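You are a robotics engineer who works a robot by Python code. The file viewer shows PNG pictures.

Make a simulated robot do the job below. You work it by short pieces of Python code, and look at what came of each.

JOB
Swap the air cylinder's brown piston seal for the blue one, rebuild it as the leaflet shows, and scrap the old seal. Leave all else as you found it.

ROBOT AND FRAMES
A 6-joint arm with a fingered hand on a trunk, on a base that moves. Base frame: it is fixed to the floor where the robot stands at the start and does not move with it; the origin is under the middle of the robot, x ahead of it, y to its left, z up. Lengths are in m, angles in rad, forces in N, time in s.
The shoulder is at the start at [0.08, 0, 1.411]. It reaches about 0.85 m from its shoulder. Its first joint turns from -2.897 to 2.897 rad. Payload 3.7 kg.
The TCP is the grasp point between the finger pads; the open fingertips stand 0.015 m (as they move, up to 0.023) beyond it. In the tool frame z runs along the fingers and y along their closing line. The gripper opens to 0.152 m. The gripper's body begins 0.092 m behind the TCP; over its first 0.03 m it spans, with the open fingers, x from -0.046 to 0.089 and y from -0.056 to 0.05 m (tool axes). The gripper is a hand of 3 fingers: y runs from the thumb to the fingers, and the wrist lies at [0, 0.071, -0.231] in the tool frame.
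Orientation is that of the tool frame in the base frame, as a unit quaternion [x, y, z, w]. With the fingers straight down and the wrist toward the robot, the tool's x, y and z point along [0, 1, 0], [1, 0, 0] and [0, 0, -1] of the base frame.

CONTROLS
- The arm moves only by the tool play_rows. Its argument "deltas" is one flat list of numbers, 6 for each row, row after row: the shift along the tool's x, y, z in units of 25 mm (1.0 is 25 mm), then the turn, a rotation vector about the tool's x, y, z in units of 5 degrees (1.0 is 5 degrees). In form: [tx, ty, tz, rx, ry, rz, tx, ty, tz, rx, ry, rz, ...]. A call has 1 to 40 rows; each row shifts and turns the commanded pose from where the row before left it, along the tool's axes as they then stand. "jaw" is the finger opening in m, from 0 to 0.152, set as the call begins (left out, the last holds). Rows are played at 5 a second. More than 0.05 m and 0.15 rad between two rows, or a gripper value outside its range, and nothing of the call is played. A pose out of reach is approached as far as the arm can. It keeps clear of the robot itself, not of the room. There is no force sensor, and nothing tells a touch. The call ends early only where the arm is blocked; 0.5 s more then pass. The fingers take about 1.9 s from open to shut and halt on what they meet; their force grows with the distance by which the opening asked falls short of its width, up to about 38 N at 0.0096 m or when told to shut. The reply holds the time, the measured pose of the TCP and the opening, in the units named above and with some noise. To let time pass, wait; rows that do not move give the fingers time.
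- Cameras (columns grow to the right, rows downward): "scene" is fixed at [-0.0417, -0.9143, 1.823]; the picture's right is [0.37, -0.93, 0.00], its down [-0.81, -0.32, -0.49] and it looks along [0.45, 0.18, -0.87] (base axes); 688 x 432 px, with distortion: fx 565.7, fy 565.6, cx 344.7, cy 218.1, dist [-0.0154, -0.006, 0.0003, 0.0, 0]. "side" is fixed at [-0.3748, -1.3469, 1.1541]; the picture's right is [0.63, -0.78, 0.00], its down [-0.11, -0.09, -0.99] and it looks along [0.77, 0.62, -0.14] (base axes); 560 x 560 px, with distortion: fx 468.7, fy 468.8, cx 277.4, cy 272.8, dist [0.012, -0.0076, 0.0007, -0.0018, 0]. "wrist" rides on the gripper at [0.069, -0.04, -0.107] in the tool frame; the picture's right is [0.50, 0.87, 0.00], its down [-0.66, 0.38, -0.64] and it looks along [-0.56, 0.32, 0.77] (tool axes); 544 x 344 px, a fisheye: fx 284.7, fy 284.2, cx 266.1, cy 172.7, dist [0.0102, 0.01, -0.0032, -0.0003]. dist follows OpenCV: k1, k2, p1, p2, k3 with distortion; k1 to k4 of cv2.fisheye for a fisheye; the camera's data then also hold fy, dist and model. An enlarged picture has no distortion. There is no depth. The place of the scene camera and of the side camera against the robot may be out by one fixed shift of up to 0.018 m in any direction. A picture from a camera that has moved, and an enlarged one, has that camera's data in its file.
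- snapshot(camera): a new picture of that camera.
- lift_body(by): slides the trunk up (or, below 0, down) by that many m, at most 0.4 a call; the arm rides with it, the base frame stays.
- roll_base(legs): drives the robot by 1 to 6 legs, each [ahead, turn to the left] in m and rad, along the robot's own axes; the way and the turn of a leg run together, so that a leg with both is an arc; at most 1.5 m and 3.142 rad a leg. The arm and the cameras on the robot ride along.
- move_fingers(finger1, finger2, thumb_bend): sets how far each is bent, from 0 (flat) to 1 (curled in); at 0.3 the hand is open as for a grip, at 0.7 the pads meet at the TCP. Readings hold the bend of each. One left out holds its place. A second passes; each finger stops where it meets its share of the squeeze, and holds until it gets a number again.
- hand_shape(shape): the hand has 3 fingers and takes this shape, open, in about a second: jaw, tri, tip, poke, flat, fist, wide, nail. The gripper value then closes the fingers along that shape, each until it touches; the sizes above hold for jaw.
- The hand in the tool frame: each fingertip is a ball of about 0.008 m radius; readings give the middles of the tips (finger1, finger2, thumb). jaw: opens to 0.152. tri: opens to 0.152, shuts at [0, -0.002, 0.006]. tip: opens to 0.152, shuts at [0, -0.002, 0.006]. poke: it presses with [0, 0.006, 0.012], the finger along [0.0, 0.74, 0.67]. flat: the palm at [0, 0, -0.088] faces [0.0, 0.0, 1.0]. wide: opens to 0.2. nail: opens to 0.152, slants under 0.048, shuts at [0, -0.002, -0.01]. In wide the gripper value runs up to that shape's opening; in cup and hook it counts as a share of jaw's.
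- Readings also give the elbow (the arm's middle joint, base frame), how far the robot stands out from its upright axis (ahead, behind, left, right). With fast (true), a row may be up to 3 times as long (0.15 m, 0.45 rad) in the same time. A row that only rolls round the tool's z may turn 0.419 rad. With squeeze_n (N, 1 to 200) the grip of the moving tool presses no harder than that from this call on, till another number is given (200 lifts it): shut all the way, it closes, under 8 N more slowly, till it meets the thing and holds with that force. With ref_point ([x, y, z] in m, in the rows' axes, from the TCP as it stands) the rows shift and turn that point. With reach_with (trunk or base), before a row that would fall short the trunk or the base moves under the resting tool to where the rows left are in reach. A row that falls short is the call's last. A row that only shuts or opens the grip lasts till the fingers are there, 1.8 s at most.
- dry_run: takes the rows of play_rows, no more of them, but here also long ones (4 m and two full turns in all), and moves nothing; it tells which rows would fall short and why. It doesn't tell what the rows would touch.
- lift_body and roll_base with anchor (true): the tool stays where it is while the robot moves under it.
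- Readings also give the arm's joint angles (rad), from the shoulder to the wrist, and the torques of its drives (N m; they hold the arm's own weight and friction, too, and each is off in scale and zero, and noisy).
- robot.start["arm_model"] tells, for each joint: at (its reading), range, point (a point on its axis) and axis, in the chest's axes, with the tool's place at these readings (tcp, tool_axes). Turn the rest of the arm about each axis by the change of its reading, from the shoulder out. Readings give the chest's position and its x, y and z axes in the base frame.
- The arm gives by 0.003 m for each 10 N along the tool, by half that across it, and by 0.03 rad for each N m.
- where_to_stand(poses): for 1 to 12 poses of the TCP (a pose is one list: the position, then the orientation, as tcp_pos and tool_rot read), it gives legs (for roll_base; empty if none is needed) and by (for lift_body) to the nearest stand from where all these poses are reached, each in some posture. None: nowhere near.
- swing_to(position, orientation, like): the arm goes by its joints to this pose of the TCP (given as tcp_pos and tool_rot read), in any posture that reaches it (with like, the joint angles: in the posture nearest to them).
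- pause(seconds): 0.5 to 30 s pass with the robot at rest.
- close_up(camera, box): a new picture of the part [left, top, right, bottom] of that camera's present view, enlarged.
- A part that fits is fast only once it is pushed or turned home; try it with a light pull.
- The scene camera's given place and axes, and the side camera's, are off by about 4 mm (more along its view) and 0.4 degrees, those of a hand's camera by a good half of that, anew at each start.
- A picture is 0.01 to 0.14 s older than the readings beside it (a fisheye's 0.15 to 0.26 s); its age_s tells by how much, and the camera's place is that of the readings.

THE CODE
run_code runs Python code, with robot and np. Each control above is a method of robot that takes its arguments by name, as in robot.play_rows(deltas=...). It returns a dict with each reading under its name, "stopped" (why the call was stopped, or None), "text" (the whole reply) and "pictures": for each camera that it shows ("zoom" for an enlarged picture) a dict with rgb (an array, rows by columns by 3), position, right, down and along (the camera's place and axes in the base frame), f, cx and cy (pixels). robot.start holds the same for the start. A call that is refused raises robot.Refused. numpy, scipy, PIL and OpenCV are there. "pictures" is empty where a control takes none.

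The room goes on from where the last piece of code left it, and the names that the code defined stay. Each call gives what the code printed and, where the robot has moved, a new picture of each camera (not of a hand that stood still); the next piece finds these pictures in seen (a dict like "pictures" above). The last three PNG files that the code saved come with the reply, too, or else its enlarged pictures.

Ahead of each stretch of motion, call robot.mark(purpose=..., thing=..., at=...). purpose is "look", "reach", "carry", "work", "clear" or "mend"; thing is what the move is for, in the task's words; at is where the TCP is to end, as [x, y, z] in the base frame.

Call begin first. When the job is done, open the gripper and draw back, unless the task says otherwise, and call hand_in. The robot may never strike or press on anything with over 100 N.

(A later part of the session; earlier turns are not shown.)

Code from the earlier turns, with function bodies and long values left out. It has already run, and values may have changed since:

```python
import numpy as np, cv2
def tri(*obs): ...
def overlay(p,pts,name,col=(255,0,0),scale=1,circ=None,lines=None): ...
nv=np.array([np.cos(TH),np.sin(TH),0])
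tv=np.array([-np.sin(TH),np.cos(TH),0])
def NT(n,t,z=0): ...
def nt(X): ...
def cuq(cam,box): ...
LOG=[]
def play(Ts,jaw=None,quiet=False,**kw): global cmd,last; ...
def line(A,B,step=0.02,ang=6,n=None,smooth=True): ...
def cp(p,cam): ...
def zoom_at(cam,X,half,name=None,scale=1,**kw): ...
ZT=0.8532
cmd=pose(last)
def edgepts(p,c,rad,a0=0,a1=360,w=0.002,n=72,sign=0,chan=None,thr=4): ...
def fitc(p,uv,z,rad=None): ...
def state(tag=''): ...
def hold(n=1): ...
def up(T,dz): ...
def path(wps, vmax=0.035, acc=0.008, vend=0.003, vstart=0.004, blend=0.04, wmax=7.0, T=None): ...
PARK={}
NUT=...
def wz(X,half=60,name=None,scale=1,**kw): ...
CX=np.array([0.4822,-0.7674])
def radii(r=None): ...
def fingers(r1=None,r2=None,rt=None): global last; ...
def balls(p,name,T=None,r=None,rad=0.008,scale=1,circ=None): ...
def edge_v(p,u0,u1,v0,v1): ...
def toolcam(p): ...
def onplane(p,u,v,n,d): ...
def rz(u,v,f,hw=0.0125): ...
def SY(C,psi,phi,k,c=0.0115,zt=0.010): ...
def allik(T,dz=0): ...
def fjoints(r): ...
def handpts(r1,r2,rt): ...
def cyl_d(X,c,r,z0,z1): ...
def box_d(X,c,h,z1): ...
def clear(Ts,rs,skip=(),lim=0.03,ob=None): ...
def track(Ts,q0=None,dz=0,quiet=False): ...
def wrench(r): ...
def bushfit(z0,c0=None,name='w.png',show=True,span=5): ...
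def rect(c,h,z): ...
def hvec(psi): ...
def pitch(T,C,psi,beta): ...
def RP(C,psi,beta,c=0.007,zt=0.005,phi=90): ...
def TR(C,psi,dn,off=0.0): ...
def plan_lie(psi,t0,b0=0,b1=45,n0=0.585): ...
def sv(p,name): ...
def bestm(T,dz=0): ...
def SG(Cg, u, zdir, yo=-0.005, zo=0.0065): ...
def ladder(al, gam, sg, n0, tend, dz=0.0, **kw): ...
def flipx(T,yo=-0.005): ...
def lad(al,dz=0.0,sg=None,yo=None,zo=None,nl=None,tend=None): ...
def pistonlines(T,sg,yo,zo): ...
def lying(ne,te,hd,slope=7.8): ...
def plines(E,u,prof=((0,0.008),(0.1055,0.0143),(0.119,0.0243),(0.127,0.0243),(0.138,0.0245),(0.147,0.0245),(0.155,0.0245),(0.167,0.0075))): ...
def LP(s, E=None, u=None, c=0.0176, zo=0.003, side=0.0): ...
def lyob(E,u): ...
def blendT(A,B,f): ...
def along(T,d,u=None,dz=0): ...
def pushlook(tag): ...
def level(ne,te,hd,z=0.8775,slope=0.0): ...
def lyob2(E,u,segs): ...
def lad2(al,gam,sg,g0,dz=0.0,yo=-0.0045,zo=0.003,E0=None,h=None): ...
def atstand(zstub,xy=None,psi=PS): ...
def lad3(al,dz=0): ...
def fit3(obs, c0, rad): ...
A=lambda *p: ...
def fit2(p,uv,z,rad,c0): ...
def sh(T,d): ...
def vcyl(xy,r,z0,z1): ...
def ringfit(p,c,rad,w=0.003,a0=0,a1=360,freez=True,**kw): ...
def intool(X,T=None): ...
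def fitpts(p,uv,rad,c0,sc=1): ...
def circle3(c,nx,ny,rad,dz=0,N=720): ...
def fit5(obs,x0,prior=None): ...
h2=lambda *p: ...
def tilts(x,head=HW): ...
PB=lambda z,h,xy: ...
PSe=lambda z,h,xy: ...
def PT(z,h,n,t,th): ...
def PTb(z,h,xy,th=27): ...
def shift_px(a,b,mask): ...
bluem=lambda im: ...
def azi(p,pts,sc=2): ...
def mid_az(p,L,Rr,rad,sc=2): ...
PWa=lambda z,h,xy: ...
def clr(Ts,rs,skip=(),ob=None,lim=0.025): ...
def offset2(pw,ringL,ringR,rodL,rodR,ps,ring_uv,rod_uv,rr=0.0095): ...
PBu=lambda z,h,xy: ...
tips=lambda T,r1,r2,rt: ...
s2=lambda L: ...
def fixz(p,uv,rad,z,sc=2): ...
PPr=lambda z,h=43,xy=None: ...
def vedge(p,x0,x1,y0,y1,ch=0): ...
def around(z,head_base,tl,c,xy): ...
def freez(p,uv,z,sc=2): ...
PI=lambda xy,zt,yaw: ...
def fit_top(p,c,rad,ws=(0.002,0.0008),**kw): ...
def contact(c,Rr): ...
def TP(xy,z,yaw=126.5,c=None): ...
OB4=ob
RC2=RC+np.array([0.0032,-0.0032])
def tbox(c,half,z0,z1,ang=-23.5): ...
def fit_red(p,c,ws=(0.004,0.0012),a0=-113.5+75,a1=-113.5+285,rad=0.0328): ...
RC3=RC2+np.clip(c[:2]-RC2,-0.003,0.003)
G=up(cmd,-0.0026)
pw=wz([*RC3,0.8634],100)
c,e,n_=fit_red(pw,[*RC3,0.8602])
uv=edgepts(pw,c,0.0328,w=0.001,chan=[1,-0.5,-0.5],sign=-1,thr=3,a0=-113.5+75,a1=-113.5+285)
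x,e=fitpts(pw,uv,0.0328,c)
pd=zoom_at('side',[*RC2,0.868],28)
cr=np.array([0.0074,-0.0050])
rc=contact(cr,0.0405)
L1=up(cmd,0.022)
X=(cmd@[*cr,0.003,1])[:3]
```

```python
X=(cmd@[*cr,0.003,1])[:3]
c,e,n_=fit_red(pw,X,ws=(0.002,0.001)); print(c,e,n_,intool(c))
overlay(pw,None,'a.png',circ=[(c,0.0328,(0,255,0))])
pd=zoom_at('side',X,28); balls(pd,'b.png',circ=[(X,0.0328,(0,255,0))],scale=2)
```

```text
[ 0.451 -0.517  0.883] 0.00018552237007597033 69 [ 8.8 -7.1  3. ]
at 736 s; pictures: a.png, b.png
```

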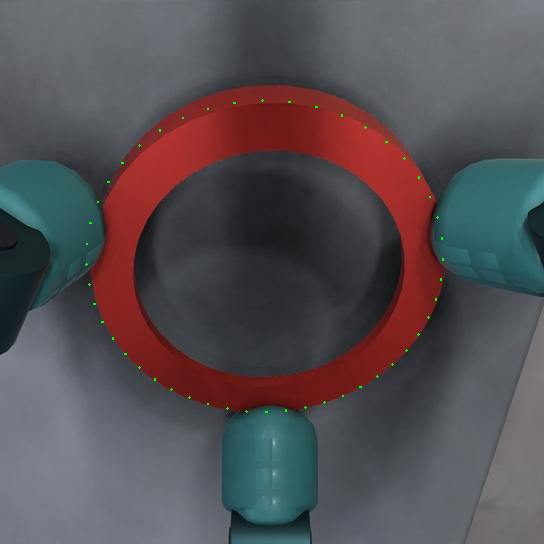

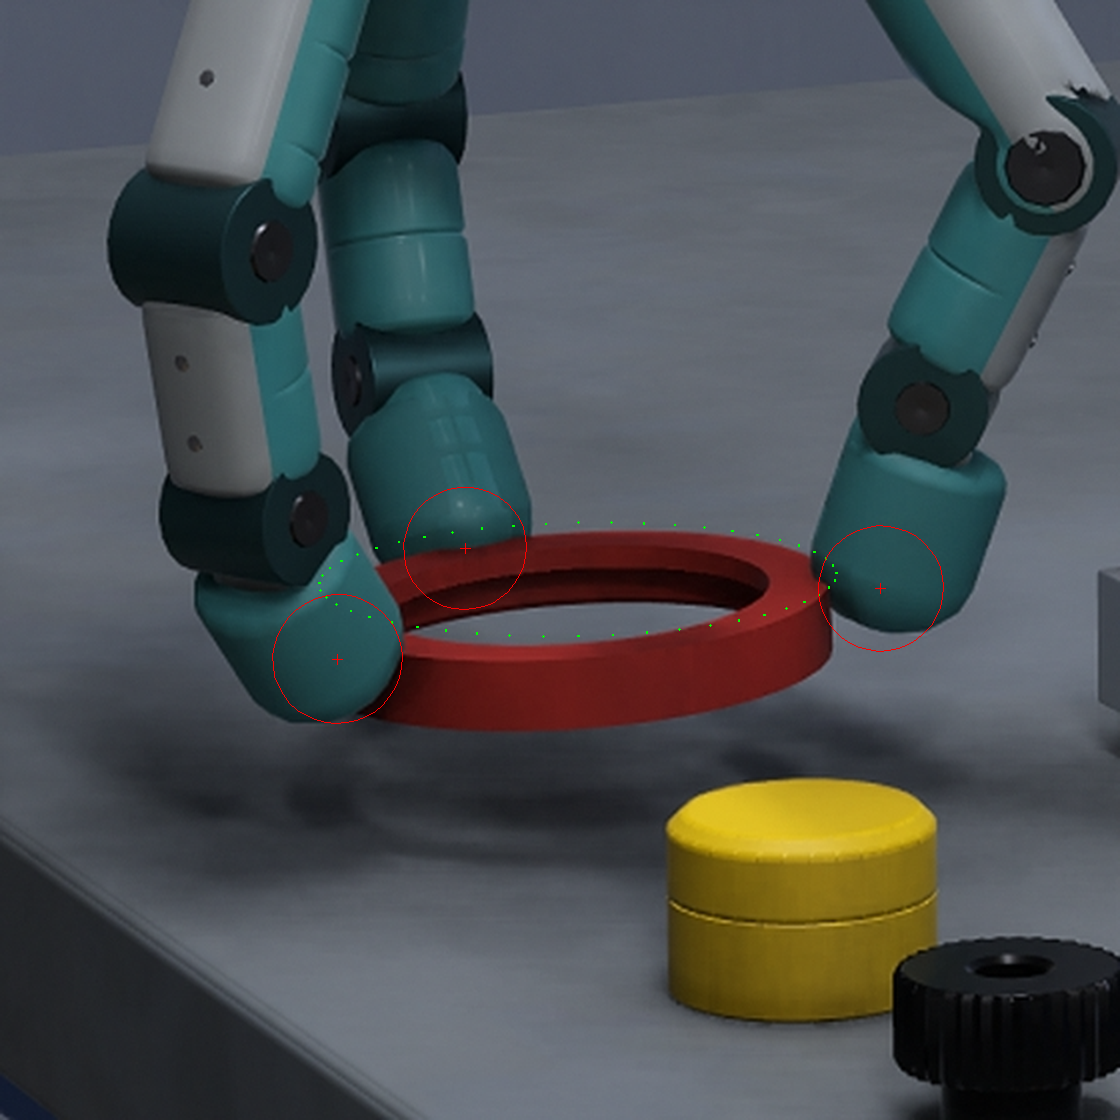

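```python
cr=np.array([0.0076,-0.0060])
RP=lambda xy,z: TP(xy,z,c=cr)
Cx=CX+nv[:2]*0.0018+tv[:2]*0.0
E=RP(Cx,1.003)
wps=[RP(NT(0.63,-0.31,0)[:2],0.97),RP(NT(0.70,-0.39,0)[:2],1.06),RP(NT(0.735,-0.45,0)[:2],1.087),(RP(Cx,1.089),0.022),(RP(Cx,1.03),0.016),(E,0.008)]
Ts=path(wps,vmax=0.032,vstart=0.007,acc=0.006,blend=[0.04,0.03,0.03,0.012,0.01])
assert track(Ts)>0.03
assert clr(Ts,(0.042,0.030,0.043),ob=OB4,skip=('ring',))>0.002
for T in Ts[5:]:
    Xd=(T@[*cr,0.0143,1])[:3]; r_=np.linalg.norm(Xd[:2]-CX); dm=min(np.linalg.norm(Xd[:2]-NUT[k][:2]) for k in 'FRBL')-0.004-0.0328
    print(np.round(nt(Xd),4),round(r_,4),round(Xd[2]-1.056,4),round(dm,4))
    assert Xd[2]>1.066 or r_<0.008 or r_>0.052
    assert Xd[2]>1.028 or dm>0.008
play(Ts,quiet=True); state('over tube'); print(radii())
cc=[([*CX,1.003-0.0053],0.0328,(0,255,0)),([*CX,0.983],0.029,(0,255,255))]
pd=zoom_at('side',[*CX,0.99],24,'c.png',circ=cc,scale=2)
pw=wz([*CX,0.992],100,'a.png',circ=[([*Cx,1.003-0.0053],0.0328,(0,255,0)),([*Cx,0.983],0.029,(0,255,255))],scale=2)
ps=zoom_at('scene',[*CX,0.99],28,'b.png',circ=cc)
```

```text
rows 22 min margin 0.24 @8 max jump 0.09 min |q6| 1.45 end q [-0.014  0.344  0.     1.694 -0.38  -1.445 -2.599]
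studF 5.7@21(f1.1)  studR 6.4@21(ft.1)  tubec 8.5@21(f1.2)  rodc 21.7@17(f1.2)  studB 23.0@19(f2.2)  studL 23.6@19(f2.2)
[ 0.657 -0.34   0.99 ] 0.194 -0.0661 0.1104
[ 0.673 -0.359  1.01 ] 0.1704 -0.0455 0.0876
[ 0.689 -0.377  1.031] 0.1469 -0.025 0.0653
[ 0.704 -0.398  1.048] 0.1214 -0.0079 0.0417
[ 0.719 -0.423  1.06 ] 0.0932 0.0045 0.017
[ 0.731 -0.445  1.069] 0.0686 0.0127 -0.0011
[ 0.738 -0.465  1.073] 0.0474 0.0166 -0.0094
[ 0.744 -0.486  1.074] 0.0257 0.0179 -0.0046
[ 0.749 -0.505  1.074] 0.0061 0.0176 0.0086
[ 0.75  -0.511  1.064] 0.0018 0.0078 0.0117
[ 0.75  -0.511  1.048] 0.0018 -0.0081 0.0117
[ 0.75  -0.511  1.032] 0.0018 -0.0241 0.0117
[ 0.75  -0.511  1.019] 0.0018 -0.0371 0.0117
[ 0.75  -0.511  1.01 ] 0.0018 -0.0455 0.0117
[ 0.75  -0.511  1.003] 0.0018 -0.0534 0.0117
[ 0.75  -0.511  0.995] 0.0018 -0.0614 0.0117
[ 0.75  -0.511  0.989] 0.0018 -0.0673 0.0117
over tube cam-cmd mm [-2.8  1.5  0.2] [ 0.08 -0.08  0.04] | read-cmd [-1.3  2.5  1. ] [ 0.18 -0.18  0.08] | grip c [ 7.4 -5.2] dia 59.0 tipz [0.006 0.006 0.007] tq [0.4, 12.7, 0.19, 4.67, -0.38, 0.68, 0.12]
[0.041 0.028 0.042]
at 741 s; pictures: scene, wrist, side, c.png, a.png, b.png
```

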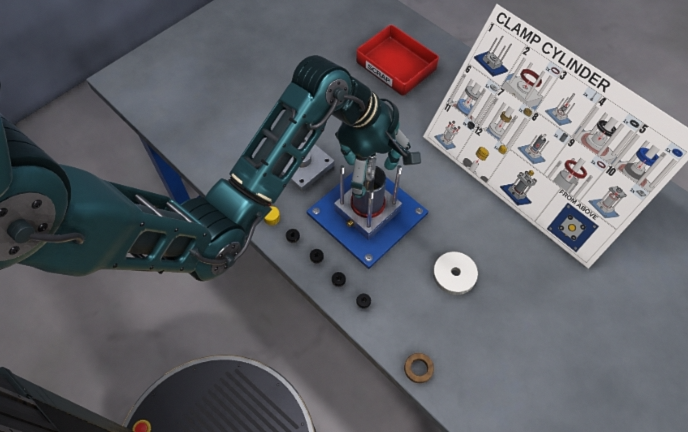

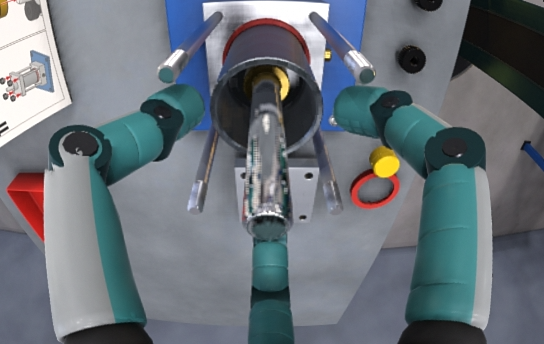

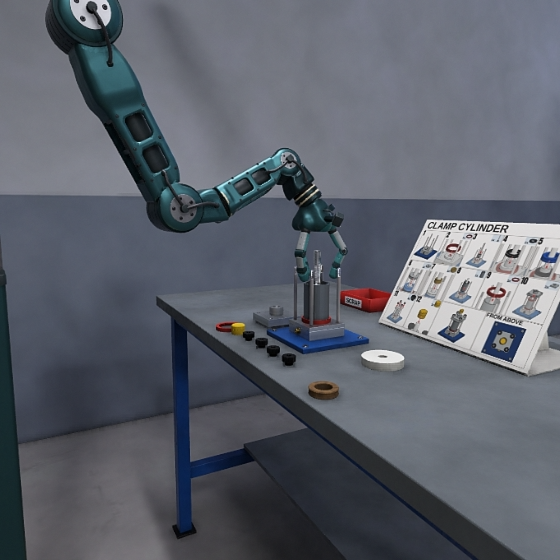

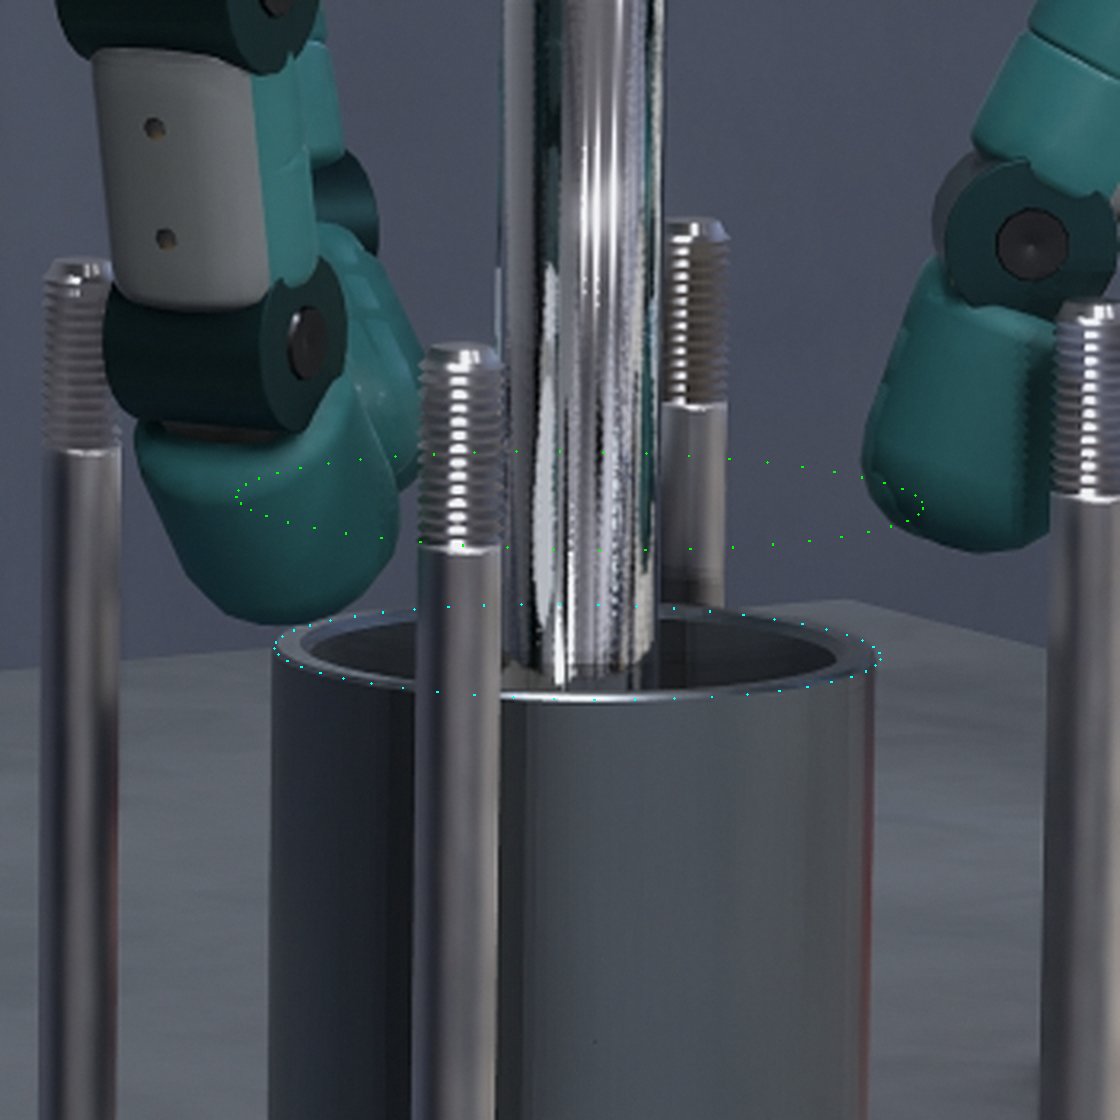

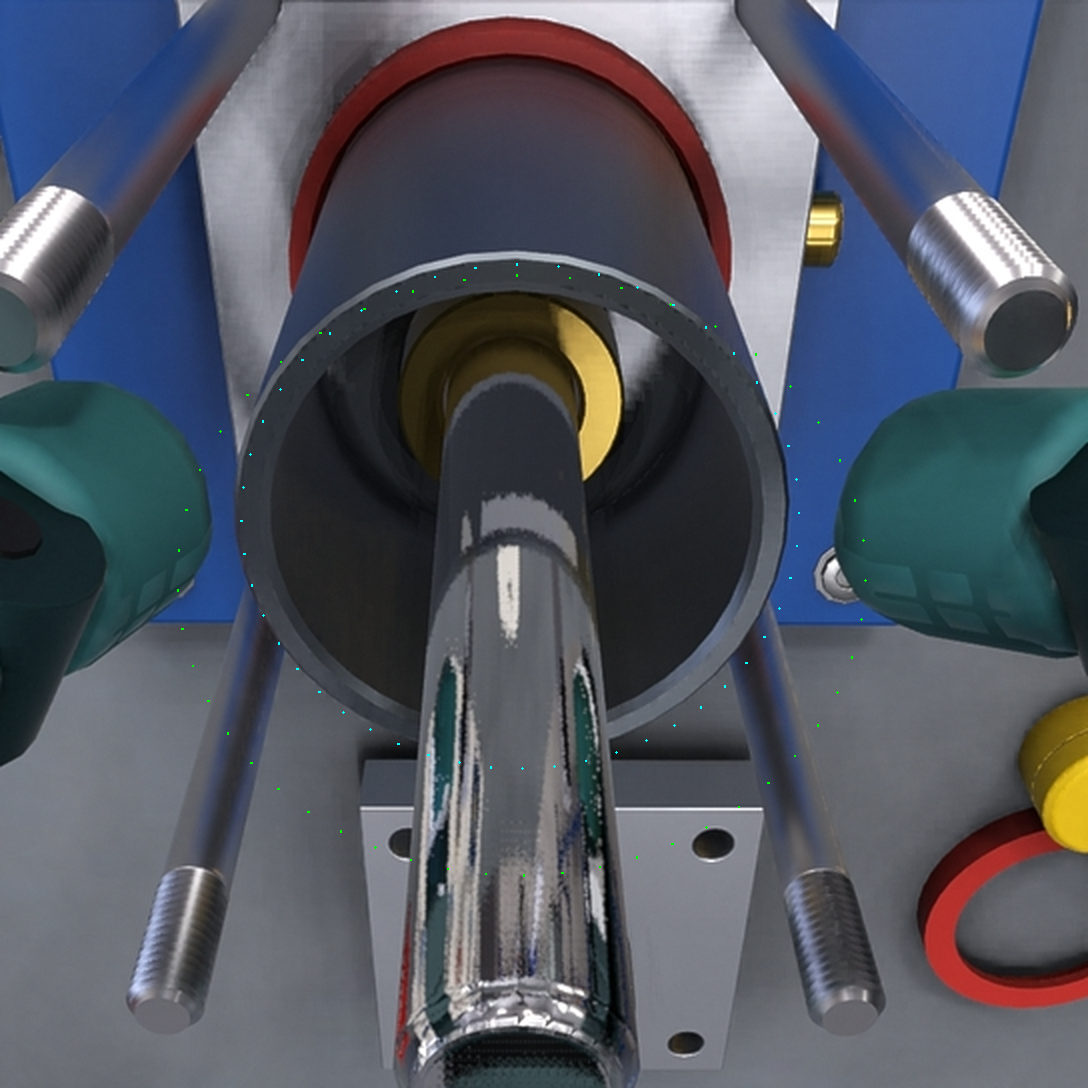

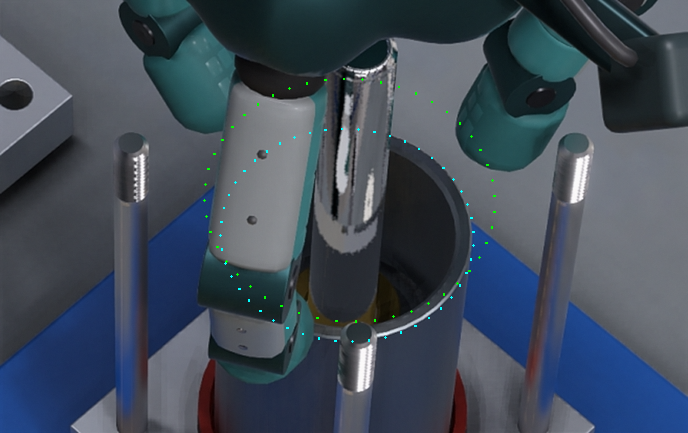

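```python
pw=cp(cuq('wrist',[335,135,425,225]),'wrist'); overlay(pw,None,'a.png',scale=2)
pd=zoom_at('side',NT(0.60,-0.335,0.865),28,'b.png',scale=2)
ps=zoom_at('scene',NT(0.60,-0.335,0.865),40,'c.png')
for r in LOG[-3:]: print(r['time_s'],radii(r))
```

```text
735.1 [0.042 0.03  0.043]
736.2 [0.042 0.03  0.043]
741.0 [0.041 0.028 0.042]
at 741 s; pictures: a.png, b.png, c.png
```

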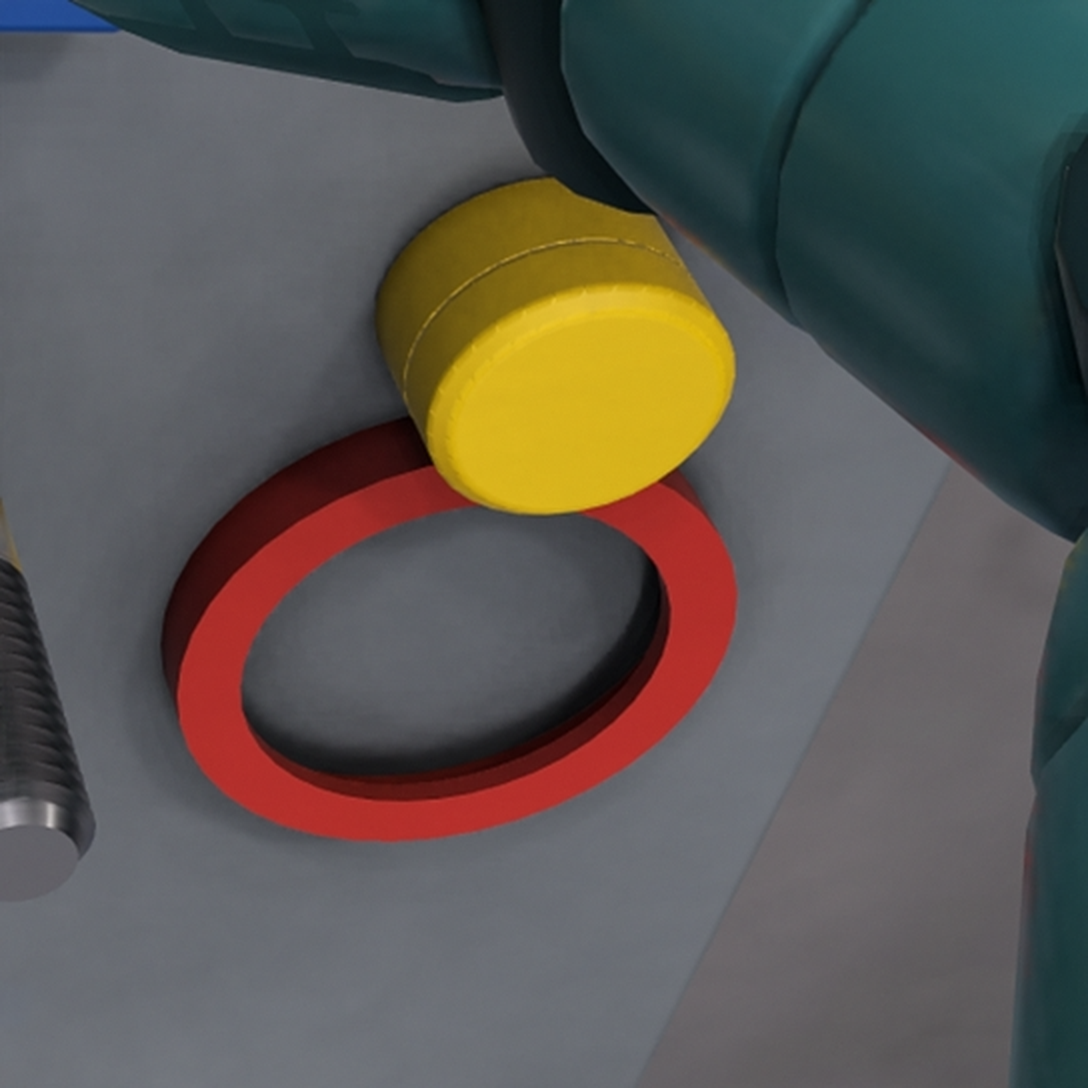

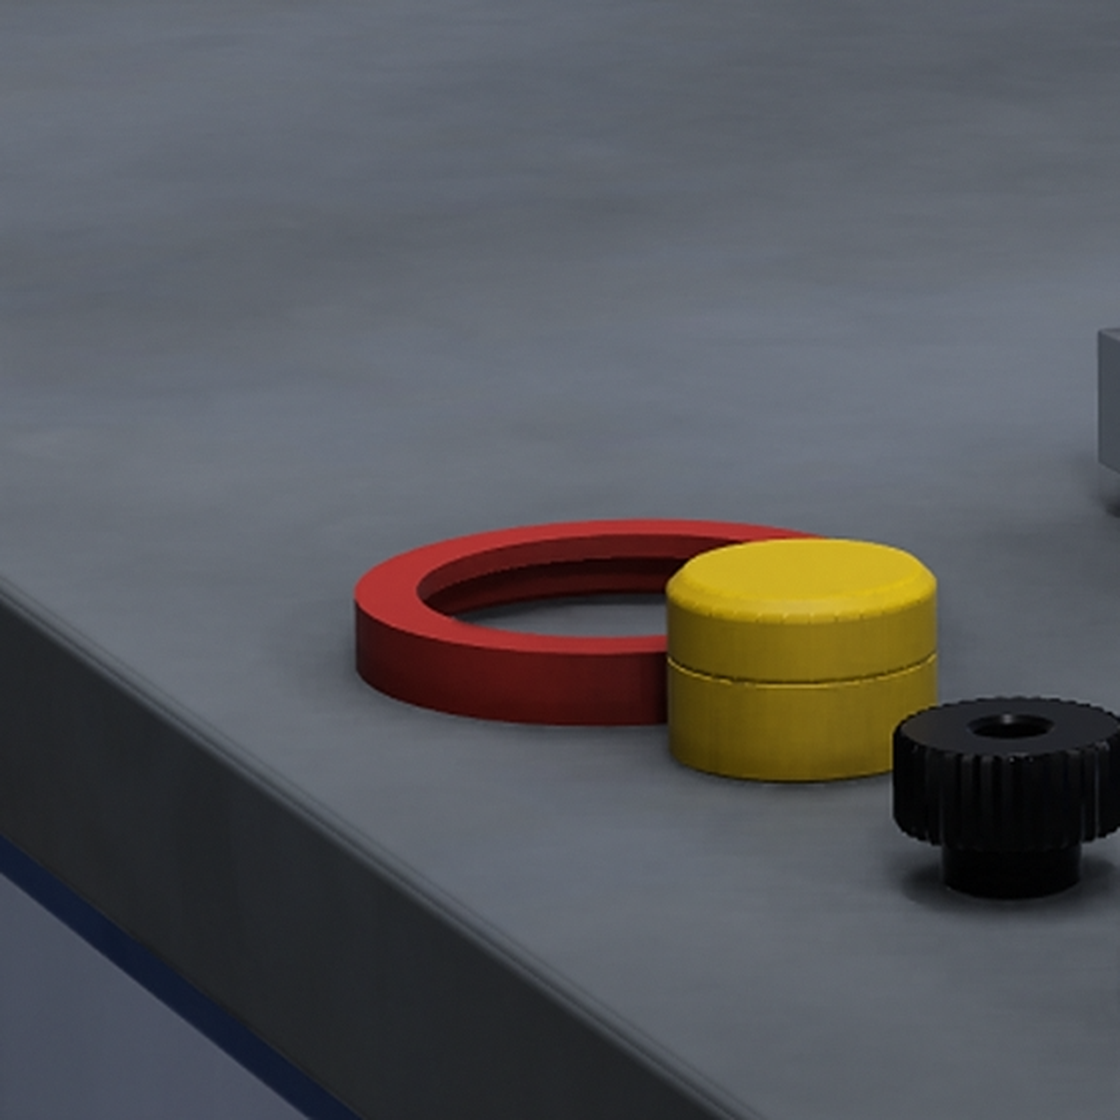

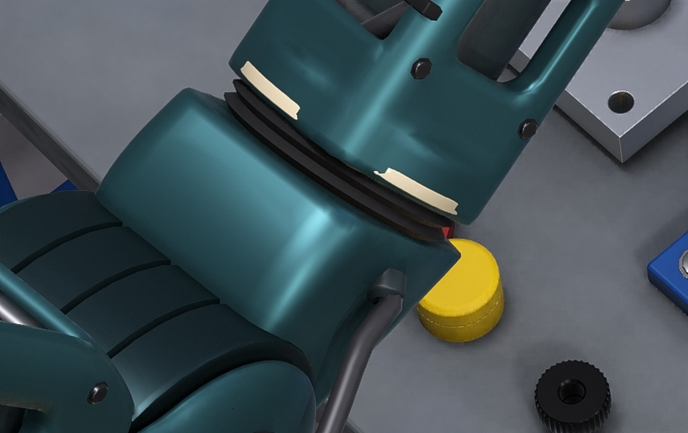

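```python
X0,res=tri((pw,(455+0.5)/2-0.5,(643+0.5)/2-0.5),(pd,(615+0.5)/2-0.5,(586+0.5)/2-0.5)); print(X0,res,nt(X0))
c=np.r_[X0[:2],0.8625]
for w in (0.004,0.0015):
    uv=edgepts(pw,c,0.0328,w=w,chan=[1,-1,0],sign=-1,thr=3,a0=-20,a1=150); x,e=fitc(pw,uv,c[2],0.0328); c=np.r_[x[:2],c[2]]
print(c,e,nt(c))
overlay(pd,None,'b.png',circ=[(c,0.0328,(0,255,0)),(c-[0,0,0.0093],0.0328,(0,255,255))],scale=2)
CAPc=tri((pw,(583+0.5)/2-0.5,(400+0.5)/2-0.5),(pd,(802+0.5)/2-0.5,(570+0.5)/2-0.5)); print(CAPc,nt(CAPc[0]),PARK['cap'][:3,3])
```

```text
[ 0.421 -0.552  0.862] [0.0017, 0.0017] [ 0.606 -0.339  0.862]
[ 0.422 -0.553  0.863] 5.1242416625501414e-05 [ 0.608 -0.339  0.863]
(array([ 0.404, -0.599,  0.875]), [0.0012, 0.0012]) [ 0.61  -0.388  0.875] [ 0.403 -0.595  0.867]
at 741 s; pictures: b.png
```

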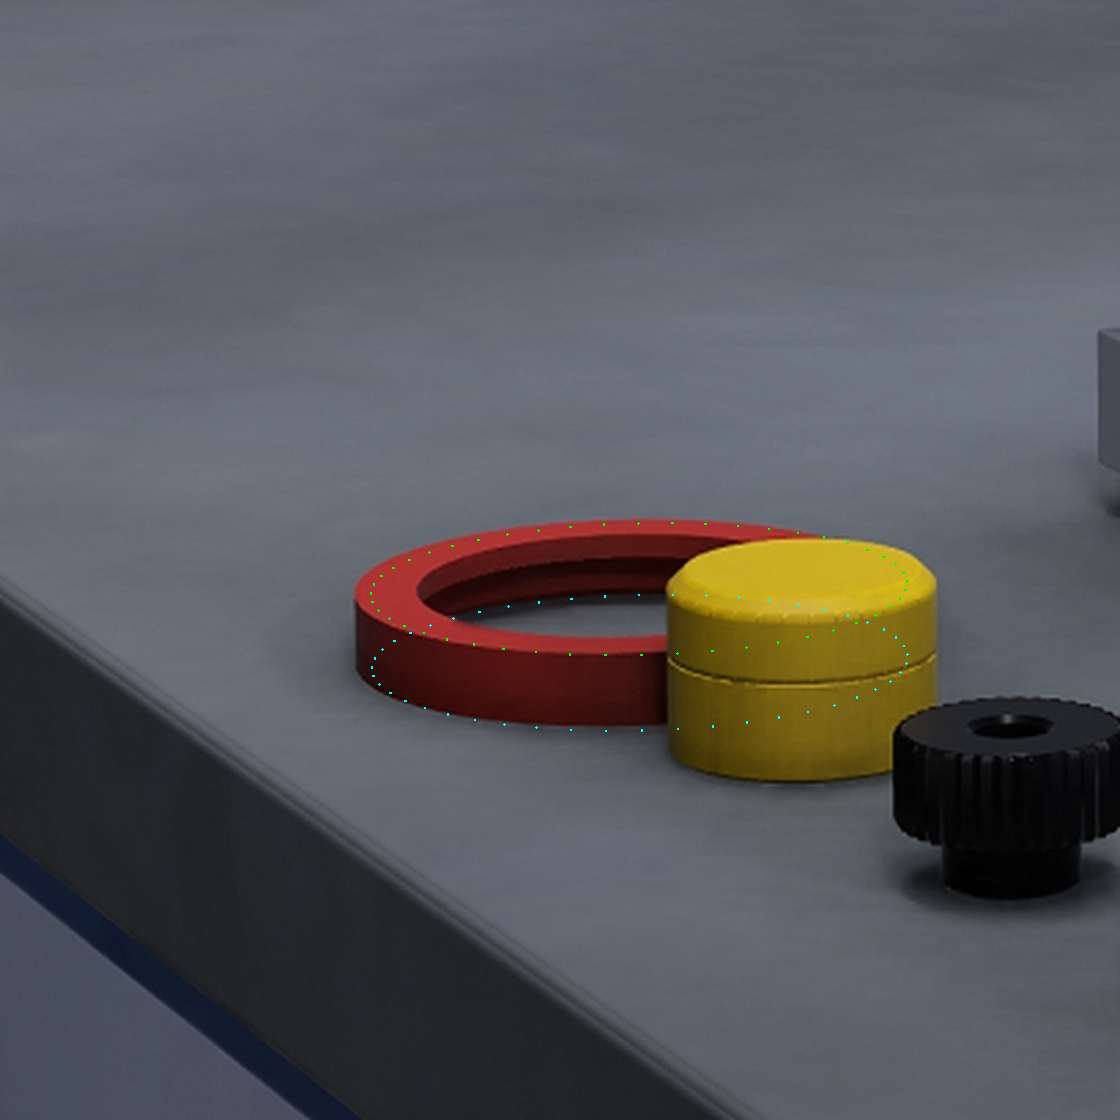

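```python
RC4=NT(0.6068,-0.3382,0)[:2]
OB4['ring']=vcyl(RC4,0.0328,ZT,ZT+0.0095)
A_=TP(RC4+nv[:2]*0.0015-tv[:2]*0.0012,0.874)
wps=[TP(Cx,1.052),TP(NT(0.715,-0.45,0)[:2],1.06),TP(NT(0.625,-0.355,0)[:2],0.98),up(A_,0.04),(A_,0.014)]
Ts=path(wps,vmax=0.032,vstart=0.005,blend=[0.008,0.03,0.04,0.015])
assert track(Ts)>0.05 and clr(Ts,(0.051,0.040,0.051),ob=OB4)>0.003
robot.mark(purpose='mend',thing='upper red ring that slipped onto the table',at=list(TP(RC4,0.862)[:3,3]))
fingers(r1=0.0490,r2=0.0380,rt=0.0495)
play(Ts,quiet=True); state('above ring'); print(radii())
pw=wz([*RC4,0.8625],100)
def fit_red(p,c,ws=(0.004,0.0012),a0=-113.5+75,a1=-113.5+285,rad=0.0328):
    c=np.array(c,float)
    for w in ws:
        uv=edgepts(p,c,rad,w=w,chan=[1,-1,0],sign=-1,thr=3,a0=a0,a1=a1); x,e=fitc(p,uv,c[2],rad); c=np.r_[x[:2],c[2]]
    return c,e,len(uv)
c,e,n_=fit_red(pw,[*RC4,0.8612]); print(c,e,n_,intool(c))
overlay(pw,None,'a.png',circ=[(c,0.0328,(0,255,0))])
pd=zoom_at('side',[*RC4,0.868],28); balls(pd,'b.png',circ=[([*RC4,0.8622],0.0328,(0,255,0))],scale=2)
```

```text
rows 17 min margin 0.30 @5 max jump 0.09 min |q6| 1.40 end q [-0.603  0.085  0.     1.562 -0.654 -1.396 -1.908]
table 6.8@16(f1.2)  ring 7.0@16(f2.2)  studF 7.2@0(f1.2)  studR 8.2@0(ft.2)  rodc 16.9@3(ft.2)  tubec 20.4@0(f1.2)  head 23.6@16(ft.2)  studB 24.9@1(f2.2)
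t 741.8 bend [0.48, 0.54, 0.48] radii [0.05  0.038 0.05 ] z [0.005 0.006 0.006] None
above ring cam-cmd mm [0.5 2.9 0.7] [ 0.01 -0.12  0.08] | read-cmd [1.2 3.  1.8] [ 0.18 -0.18  0.08] | grip c [ 7.1 -4.1] dia 76.5 tipz [0.005 0.006 0.006] tq [0.58, 10.08, -0.07, 4.58, -0.53, 0.27, 0.17]
[0.05  0.038 0.05 ]
[ 0.422 -0.553  0.861] 6.632105303884181e-05 72 [ 6.4 -3.6 12.8]
at 746 s; pictures: scene, wrist, side, a.png, b.png
```

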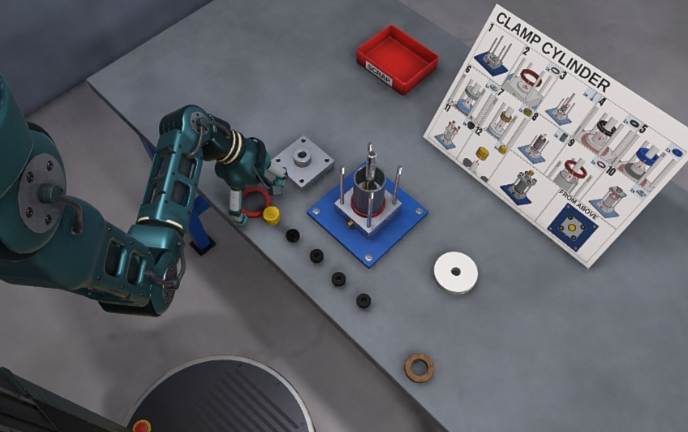

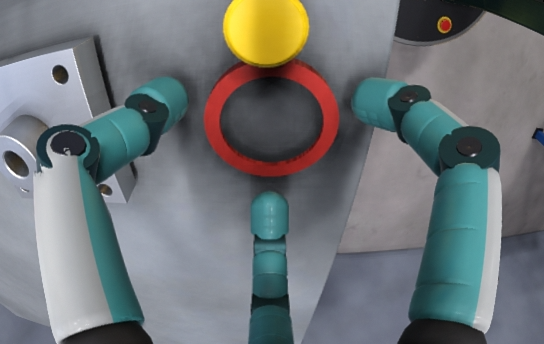

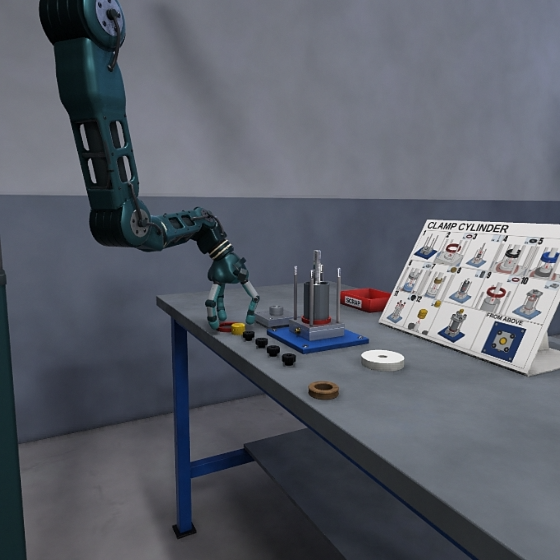

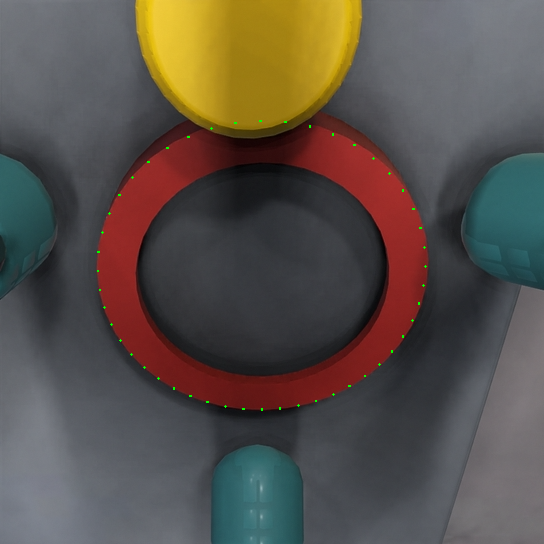

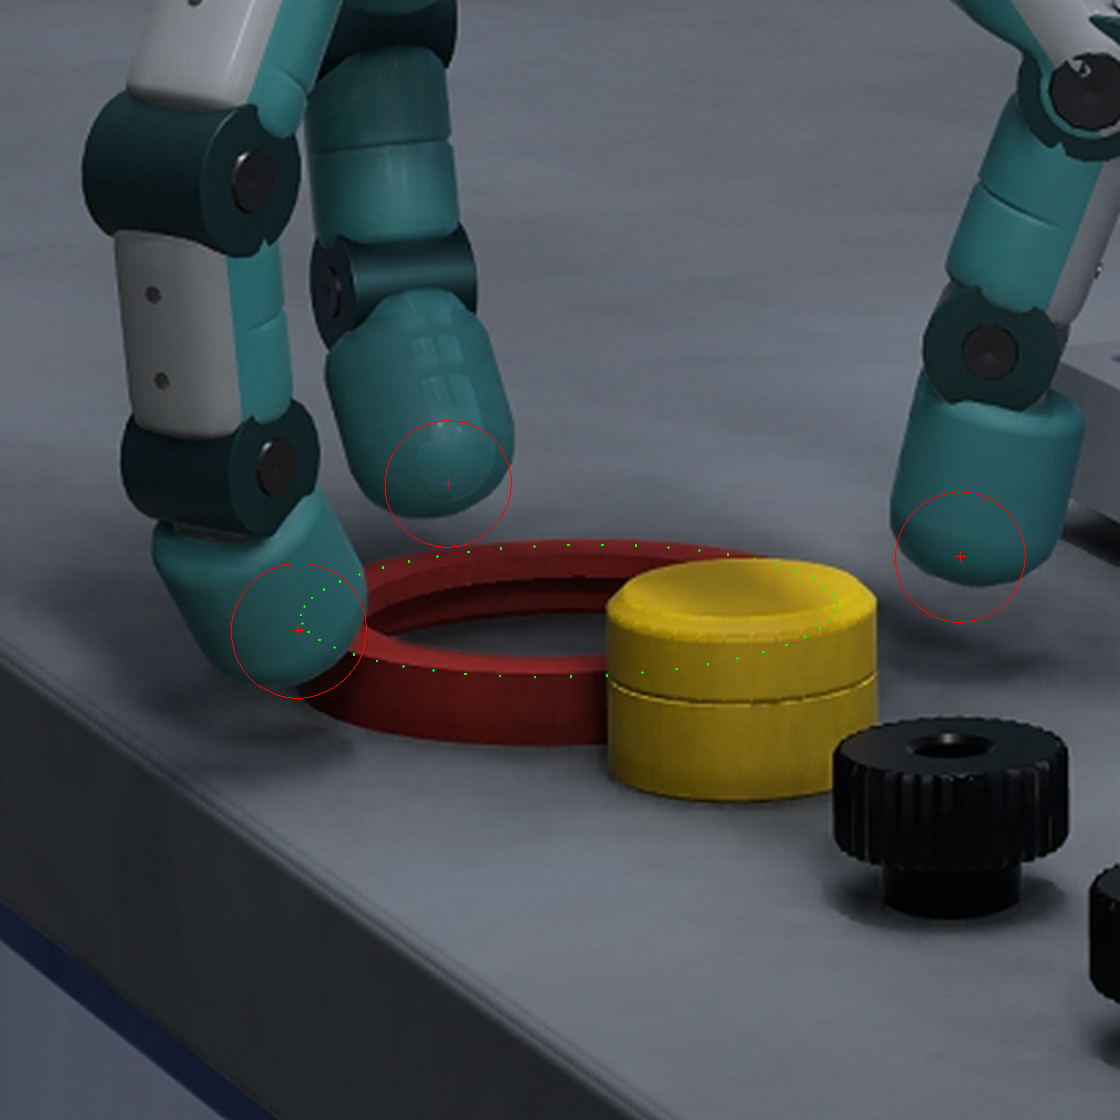

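```python
G=cmd.copy(); G[2,3]=0.8600
play(path([G],vmax=0.005,vstart=0.004,vend=0.002),quiet=True); state('on table'); print(radii())
pw=wz([*RC4,0.8615],100); c,e,n_=fit_red(pw,[*RC4,0.8580]); print(c,e,n_,intool(c))
uv=edgepts(pw,c,0.0328,w=0.001,chan=[1,-1,0],sign=-1,thr=3,a0=-113.5+75,a1=-113.5+285); x,e=fitpts(pw,uv,0.0328,c); print(x,np.std(e),intool(x))
pd=zoom_at('side',[*RC4,0.868],28,'b.png',scale=2)
```

```text
on table cam-cmd mm [0.5 2.1 5.4] [ 0.18 -0.06  0.03] | read-cmd [ 2.3 -0.3  5.9] [ 0.18 -0.18  0.08] | grip c [ 7.1 -4.1] dia 76.5 tipz [0.005 0.006 0.006] tq [1.12, 6.46, -0.63, 2.61, -0.17, 0.09, 0.12]
[0.05  0.038 0.05 ]
[ 0.422 -0.552  0.858] 0.00011238253028279799 72 [ 6.3 -1.9  2. ]
[ 0.421 -0.553  0.859] 0.0582856948334857 [ 7.2 -2.4  1. ]
at 747 s; pictures: scene, wrist, side, b.png
```

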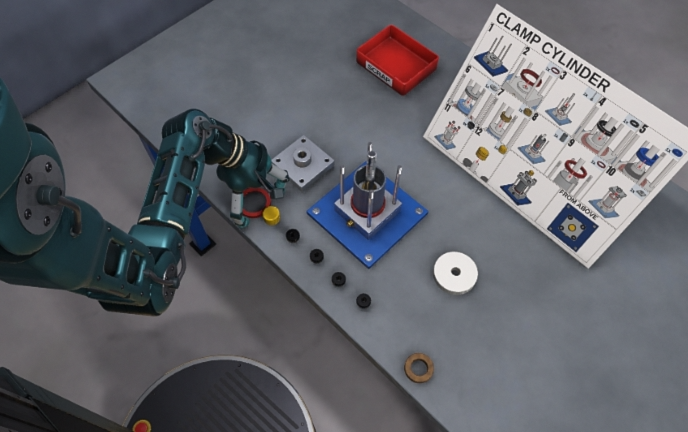

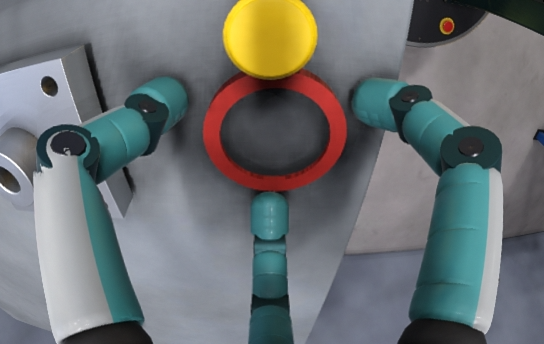

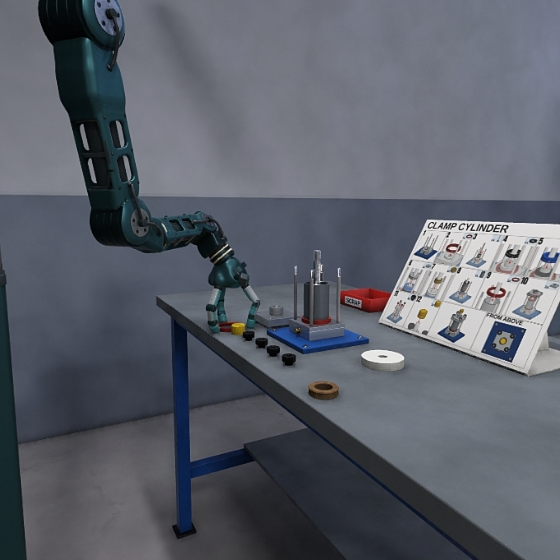

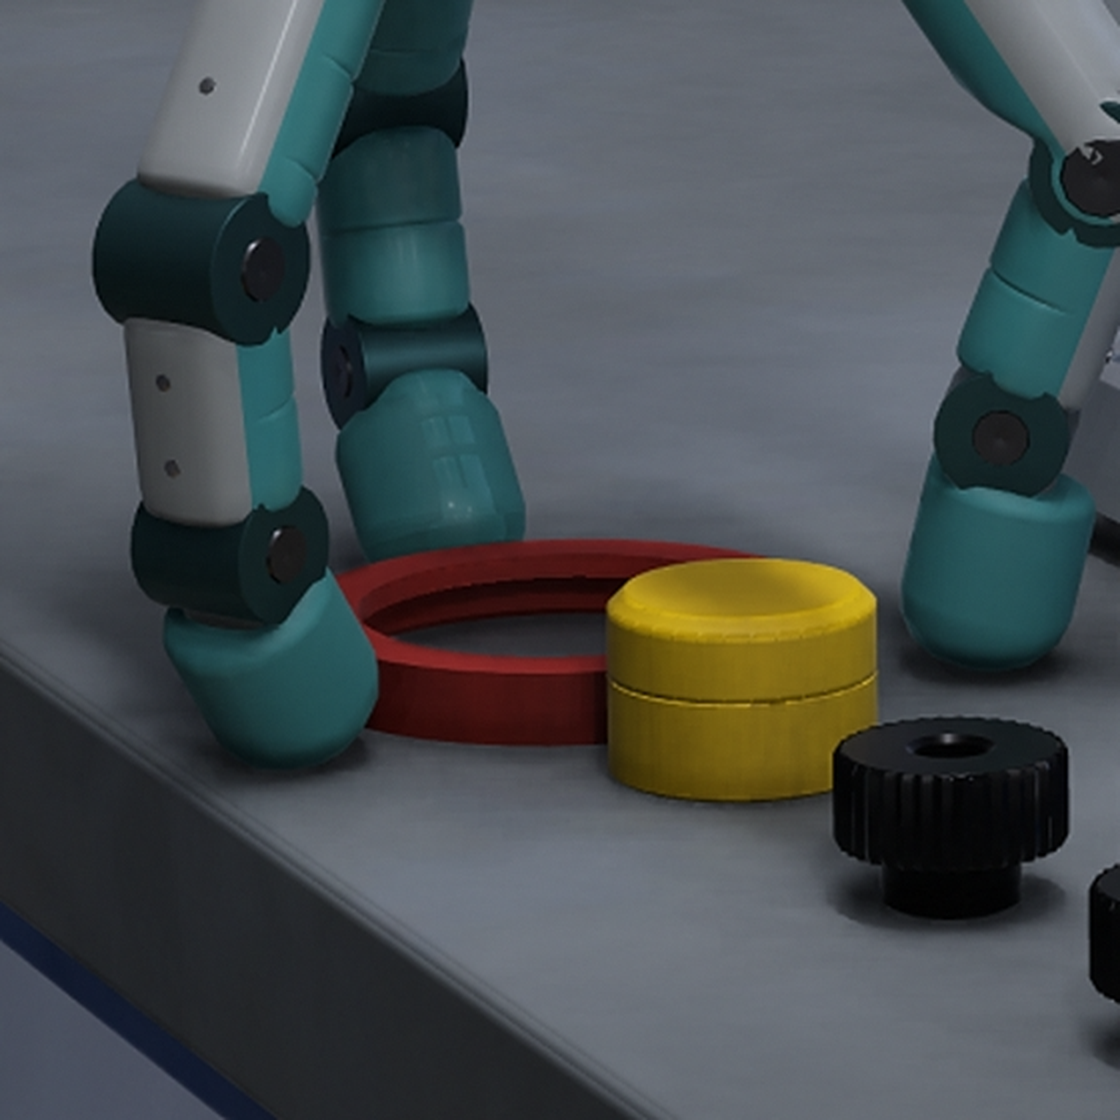

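```python
cr=np.array([0.0066,-0.0034])
rc=contact(cr,0.0382)+np.array([0,0.0005,0]); print(rc)
fingers(*rc)
play(hold(1),quiet=True); state('ring grip'); print(radii())
pd0=zoom_at('side',[*RC4,0.868],28,'c.png')
L1=cmd.copy(); L1[2,3]=0.872
robot.mark(purpose='carry',thing='upper red ring',at=list(TP(CX,0.9885,c=cr)[:3,3]))
play(line(cmd,L1,n=4),quiet=True); state('lift'); print(radii())
X=(cmd@[*cr,0.003,1])[:3]
pw1=wz(X,100); c,e,n_=fit_red(pw1,X,ws=(0.003,0.001)); print(c,e,n_,intool(c))
overlay(pw1,None,'a.png',circ=[(c,0.0328,(0,255,0))],scale=2)
pd1=zoom_at('side',[*RC4,0.868],28,'b.png',scale=2)
```

```text
[0.042 0.031 0.041]
t 747.6 bend [0.51, 0.58, 0.53] radii [0.044 0.031 0.04 ] z [0.007 0.007 0.007] None
ring grip cam-cmd mm [0.8 3.1 7.5] [ 0.57 -0.23  0.22] | read-cmd [1.4 2.4 7.7] [ 0.58 -0.29  0.22] | grip c [ 8.3 -2.4] dia 62.0 tipz [0.007 0.007 0.007] tq [1.69, 5.22, -0.2, 1.88, -0.61, -0.12, 0.02]
[0.044 0.031 0.04 ]
lift cam-cmd mm [-1.4  1.8  2.4] [ 0.1  -0.06  0.15] | read-cmd [-1.2  0.7  1.6] [ 0.29 -0.15  0.12] | grip c [1.3 0.3] dia 65.4 tipz [0.008 0.004 0.007] tq [0.45, 9.24, 0.13, 4.53, -0.52, 0.19, 0.13]
[0.042 0.04  0.04 ]
[ 0.421 -0.555  0.869] 0.00013691242069093987 70 [ 8.4 -4.1  3. ]
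at 749 s; pictures: scene, wrist, side, c.png, a.png, b.png
```

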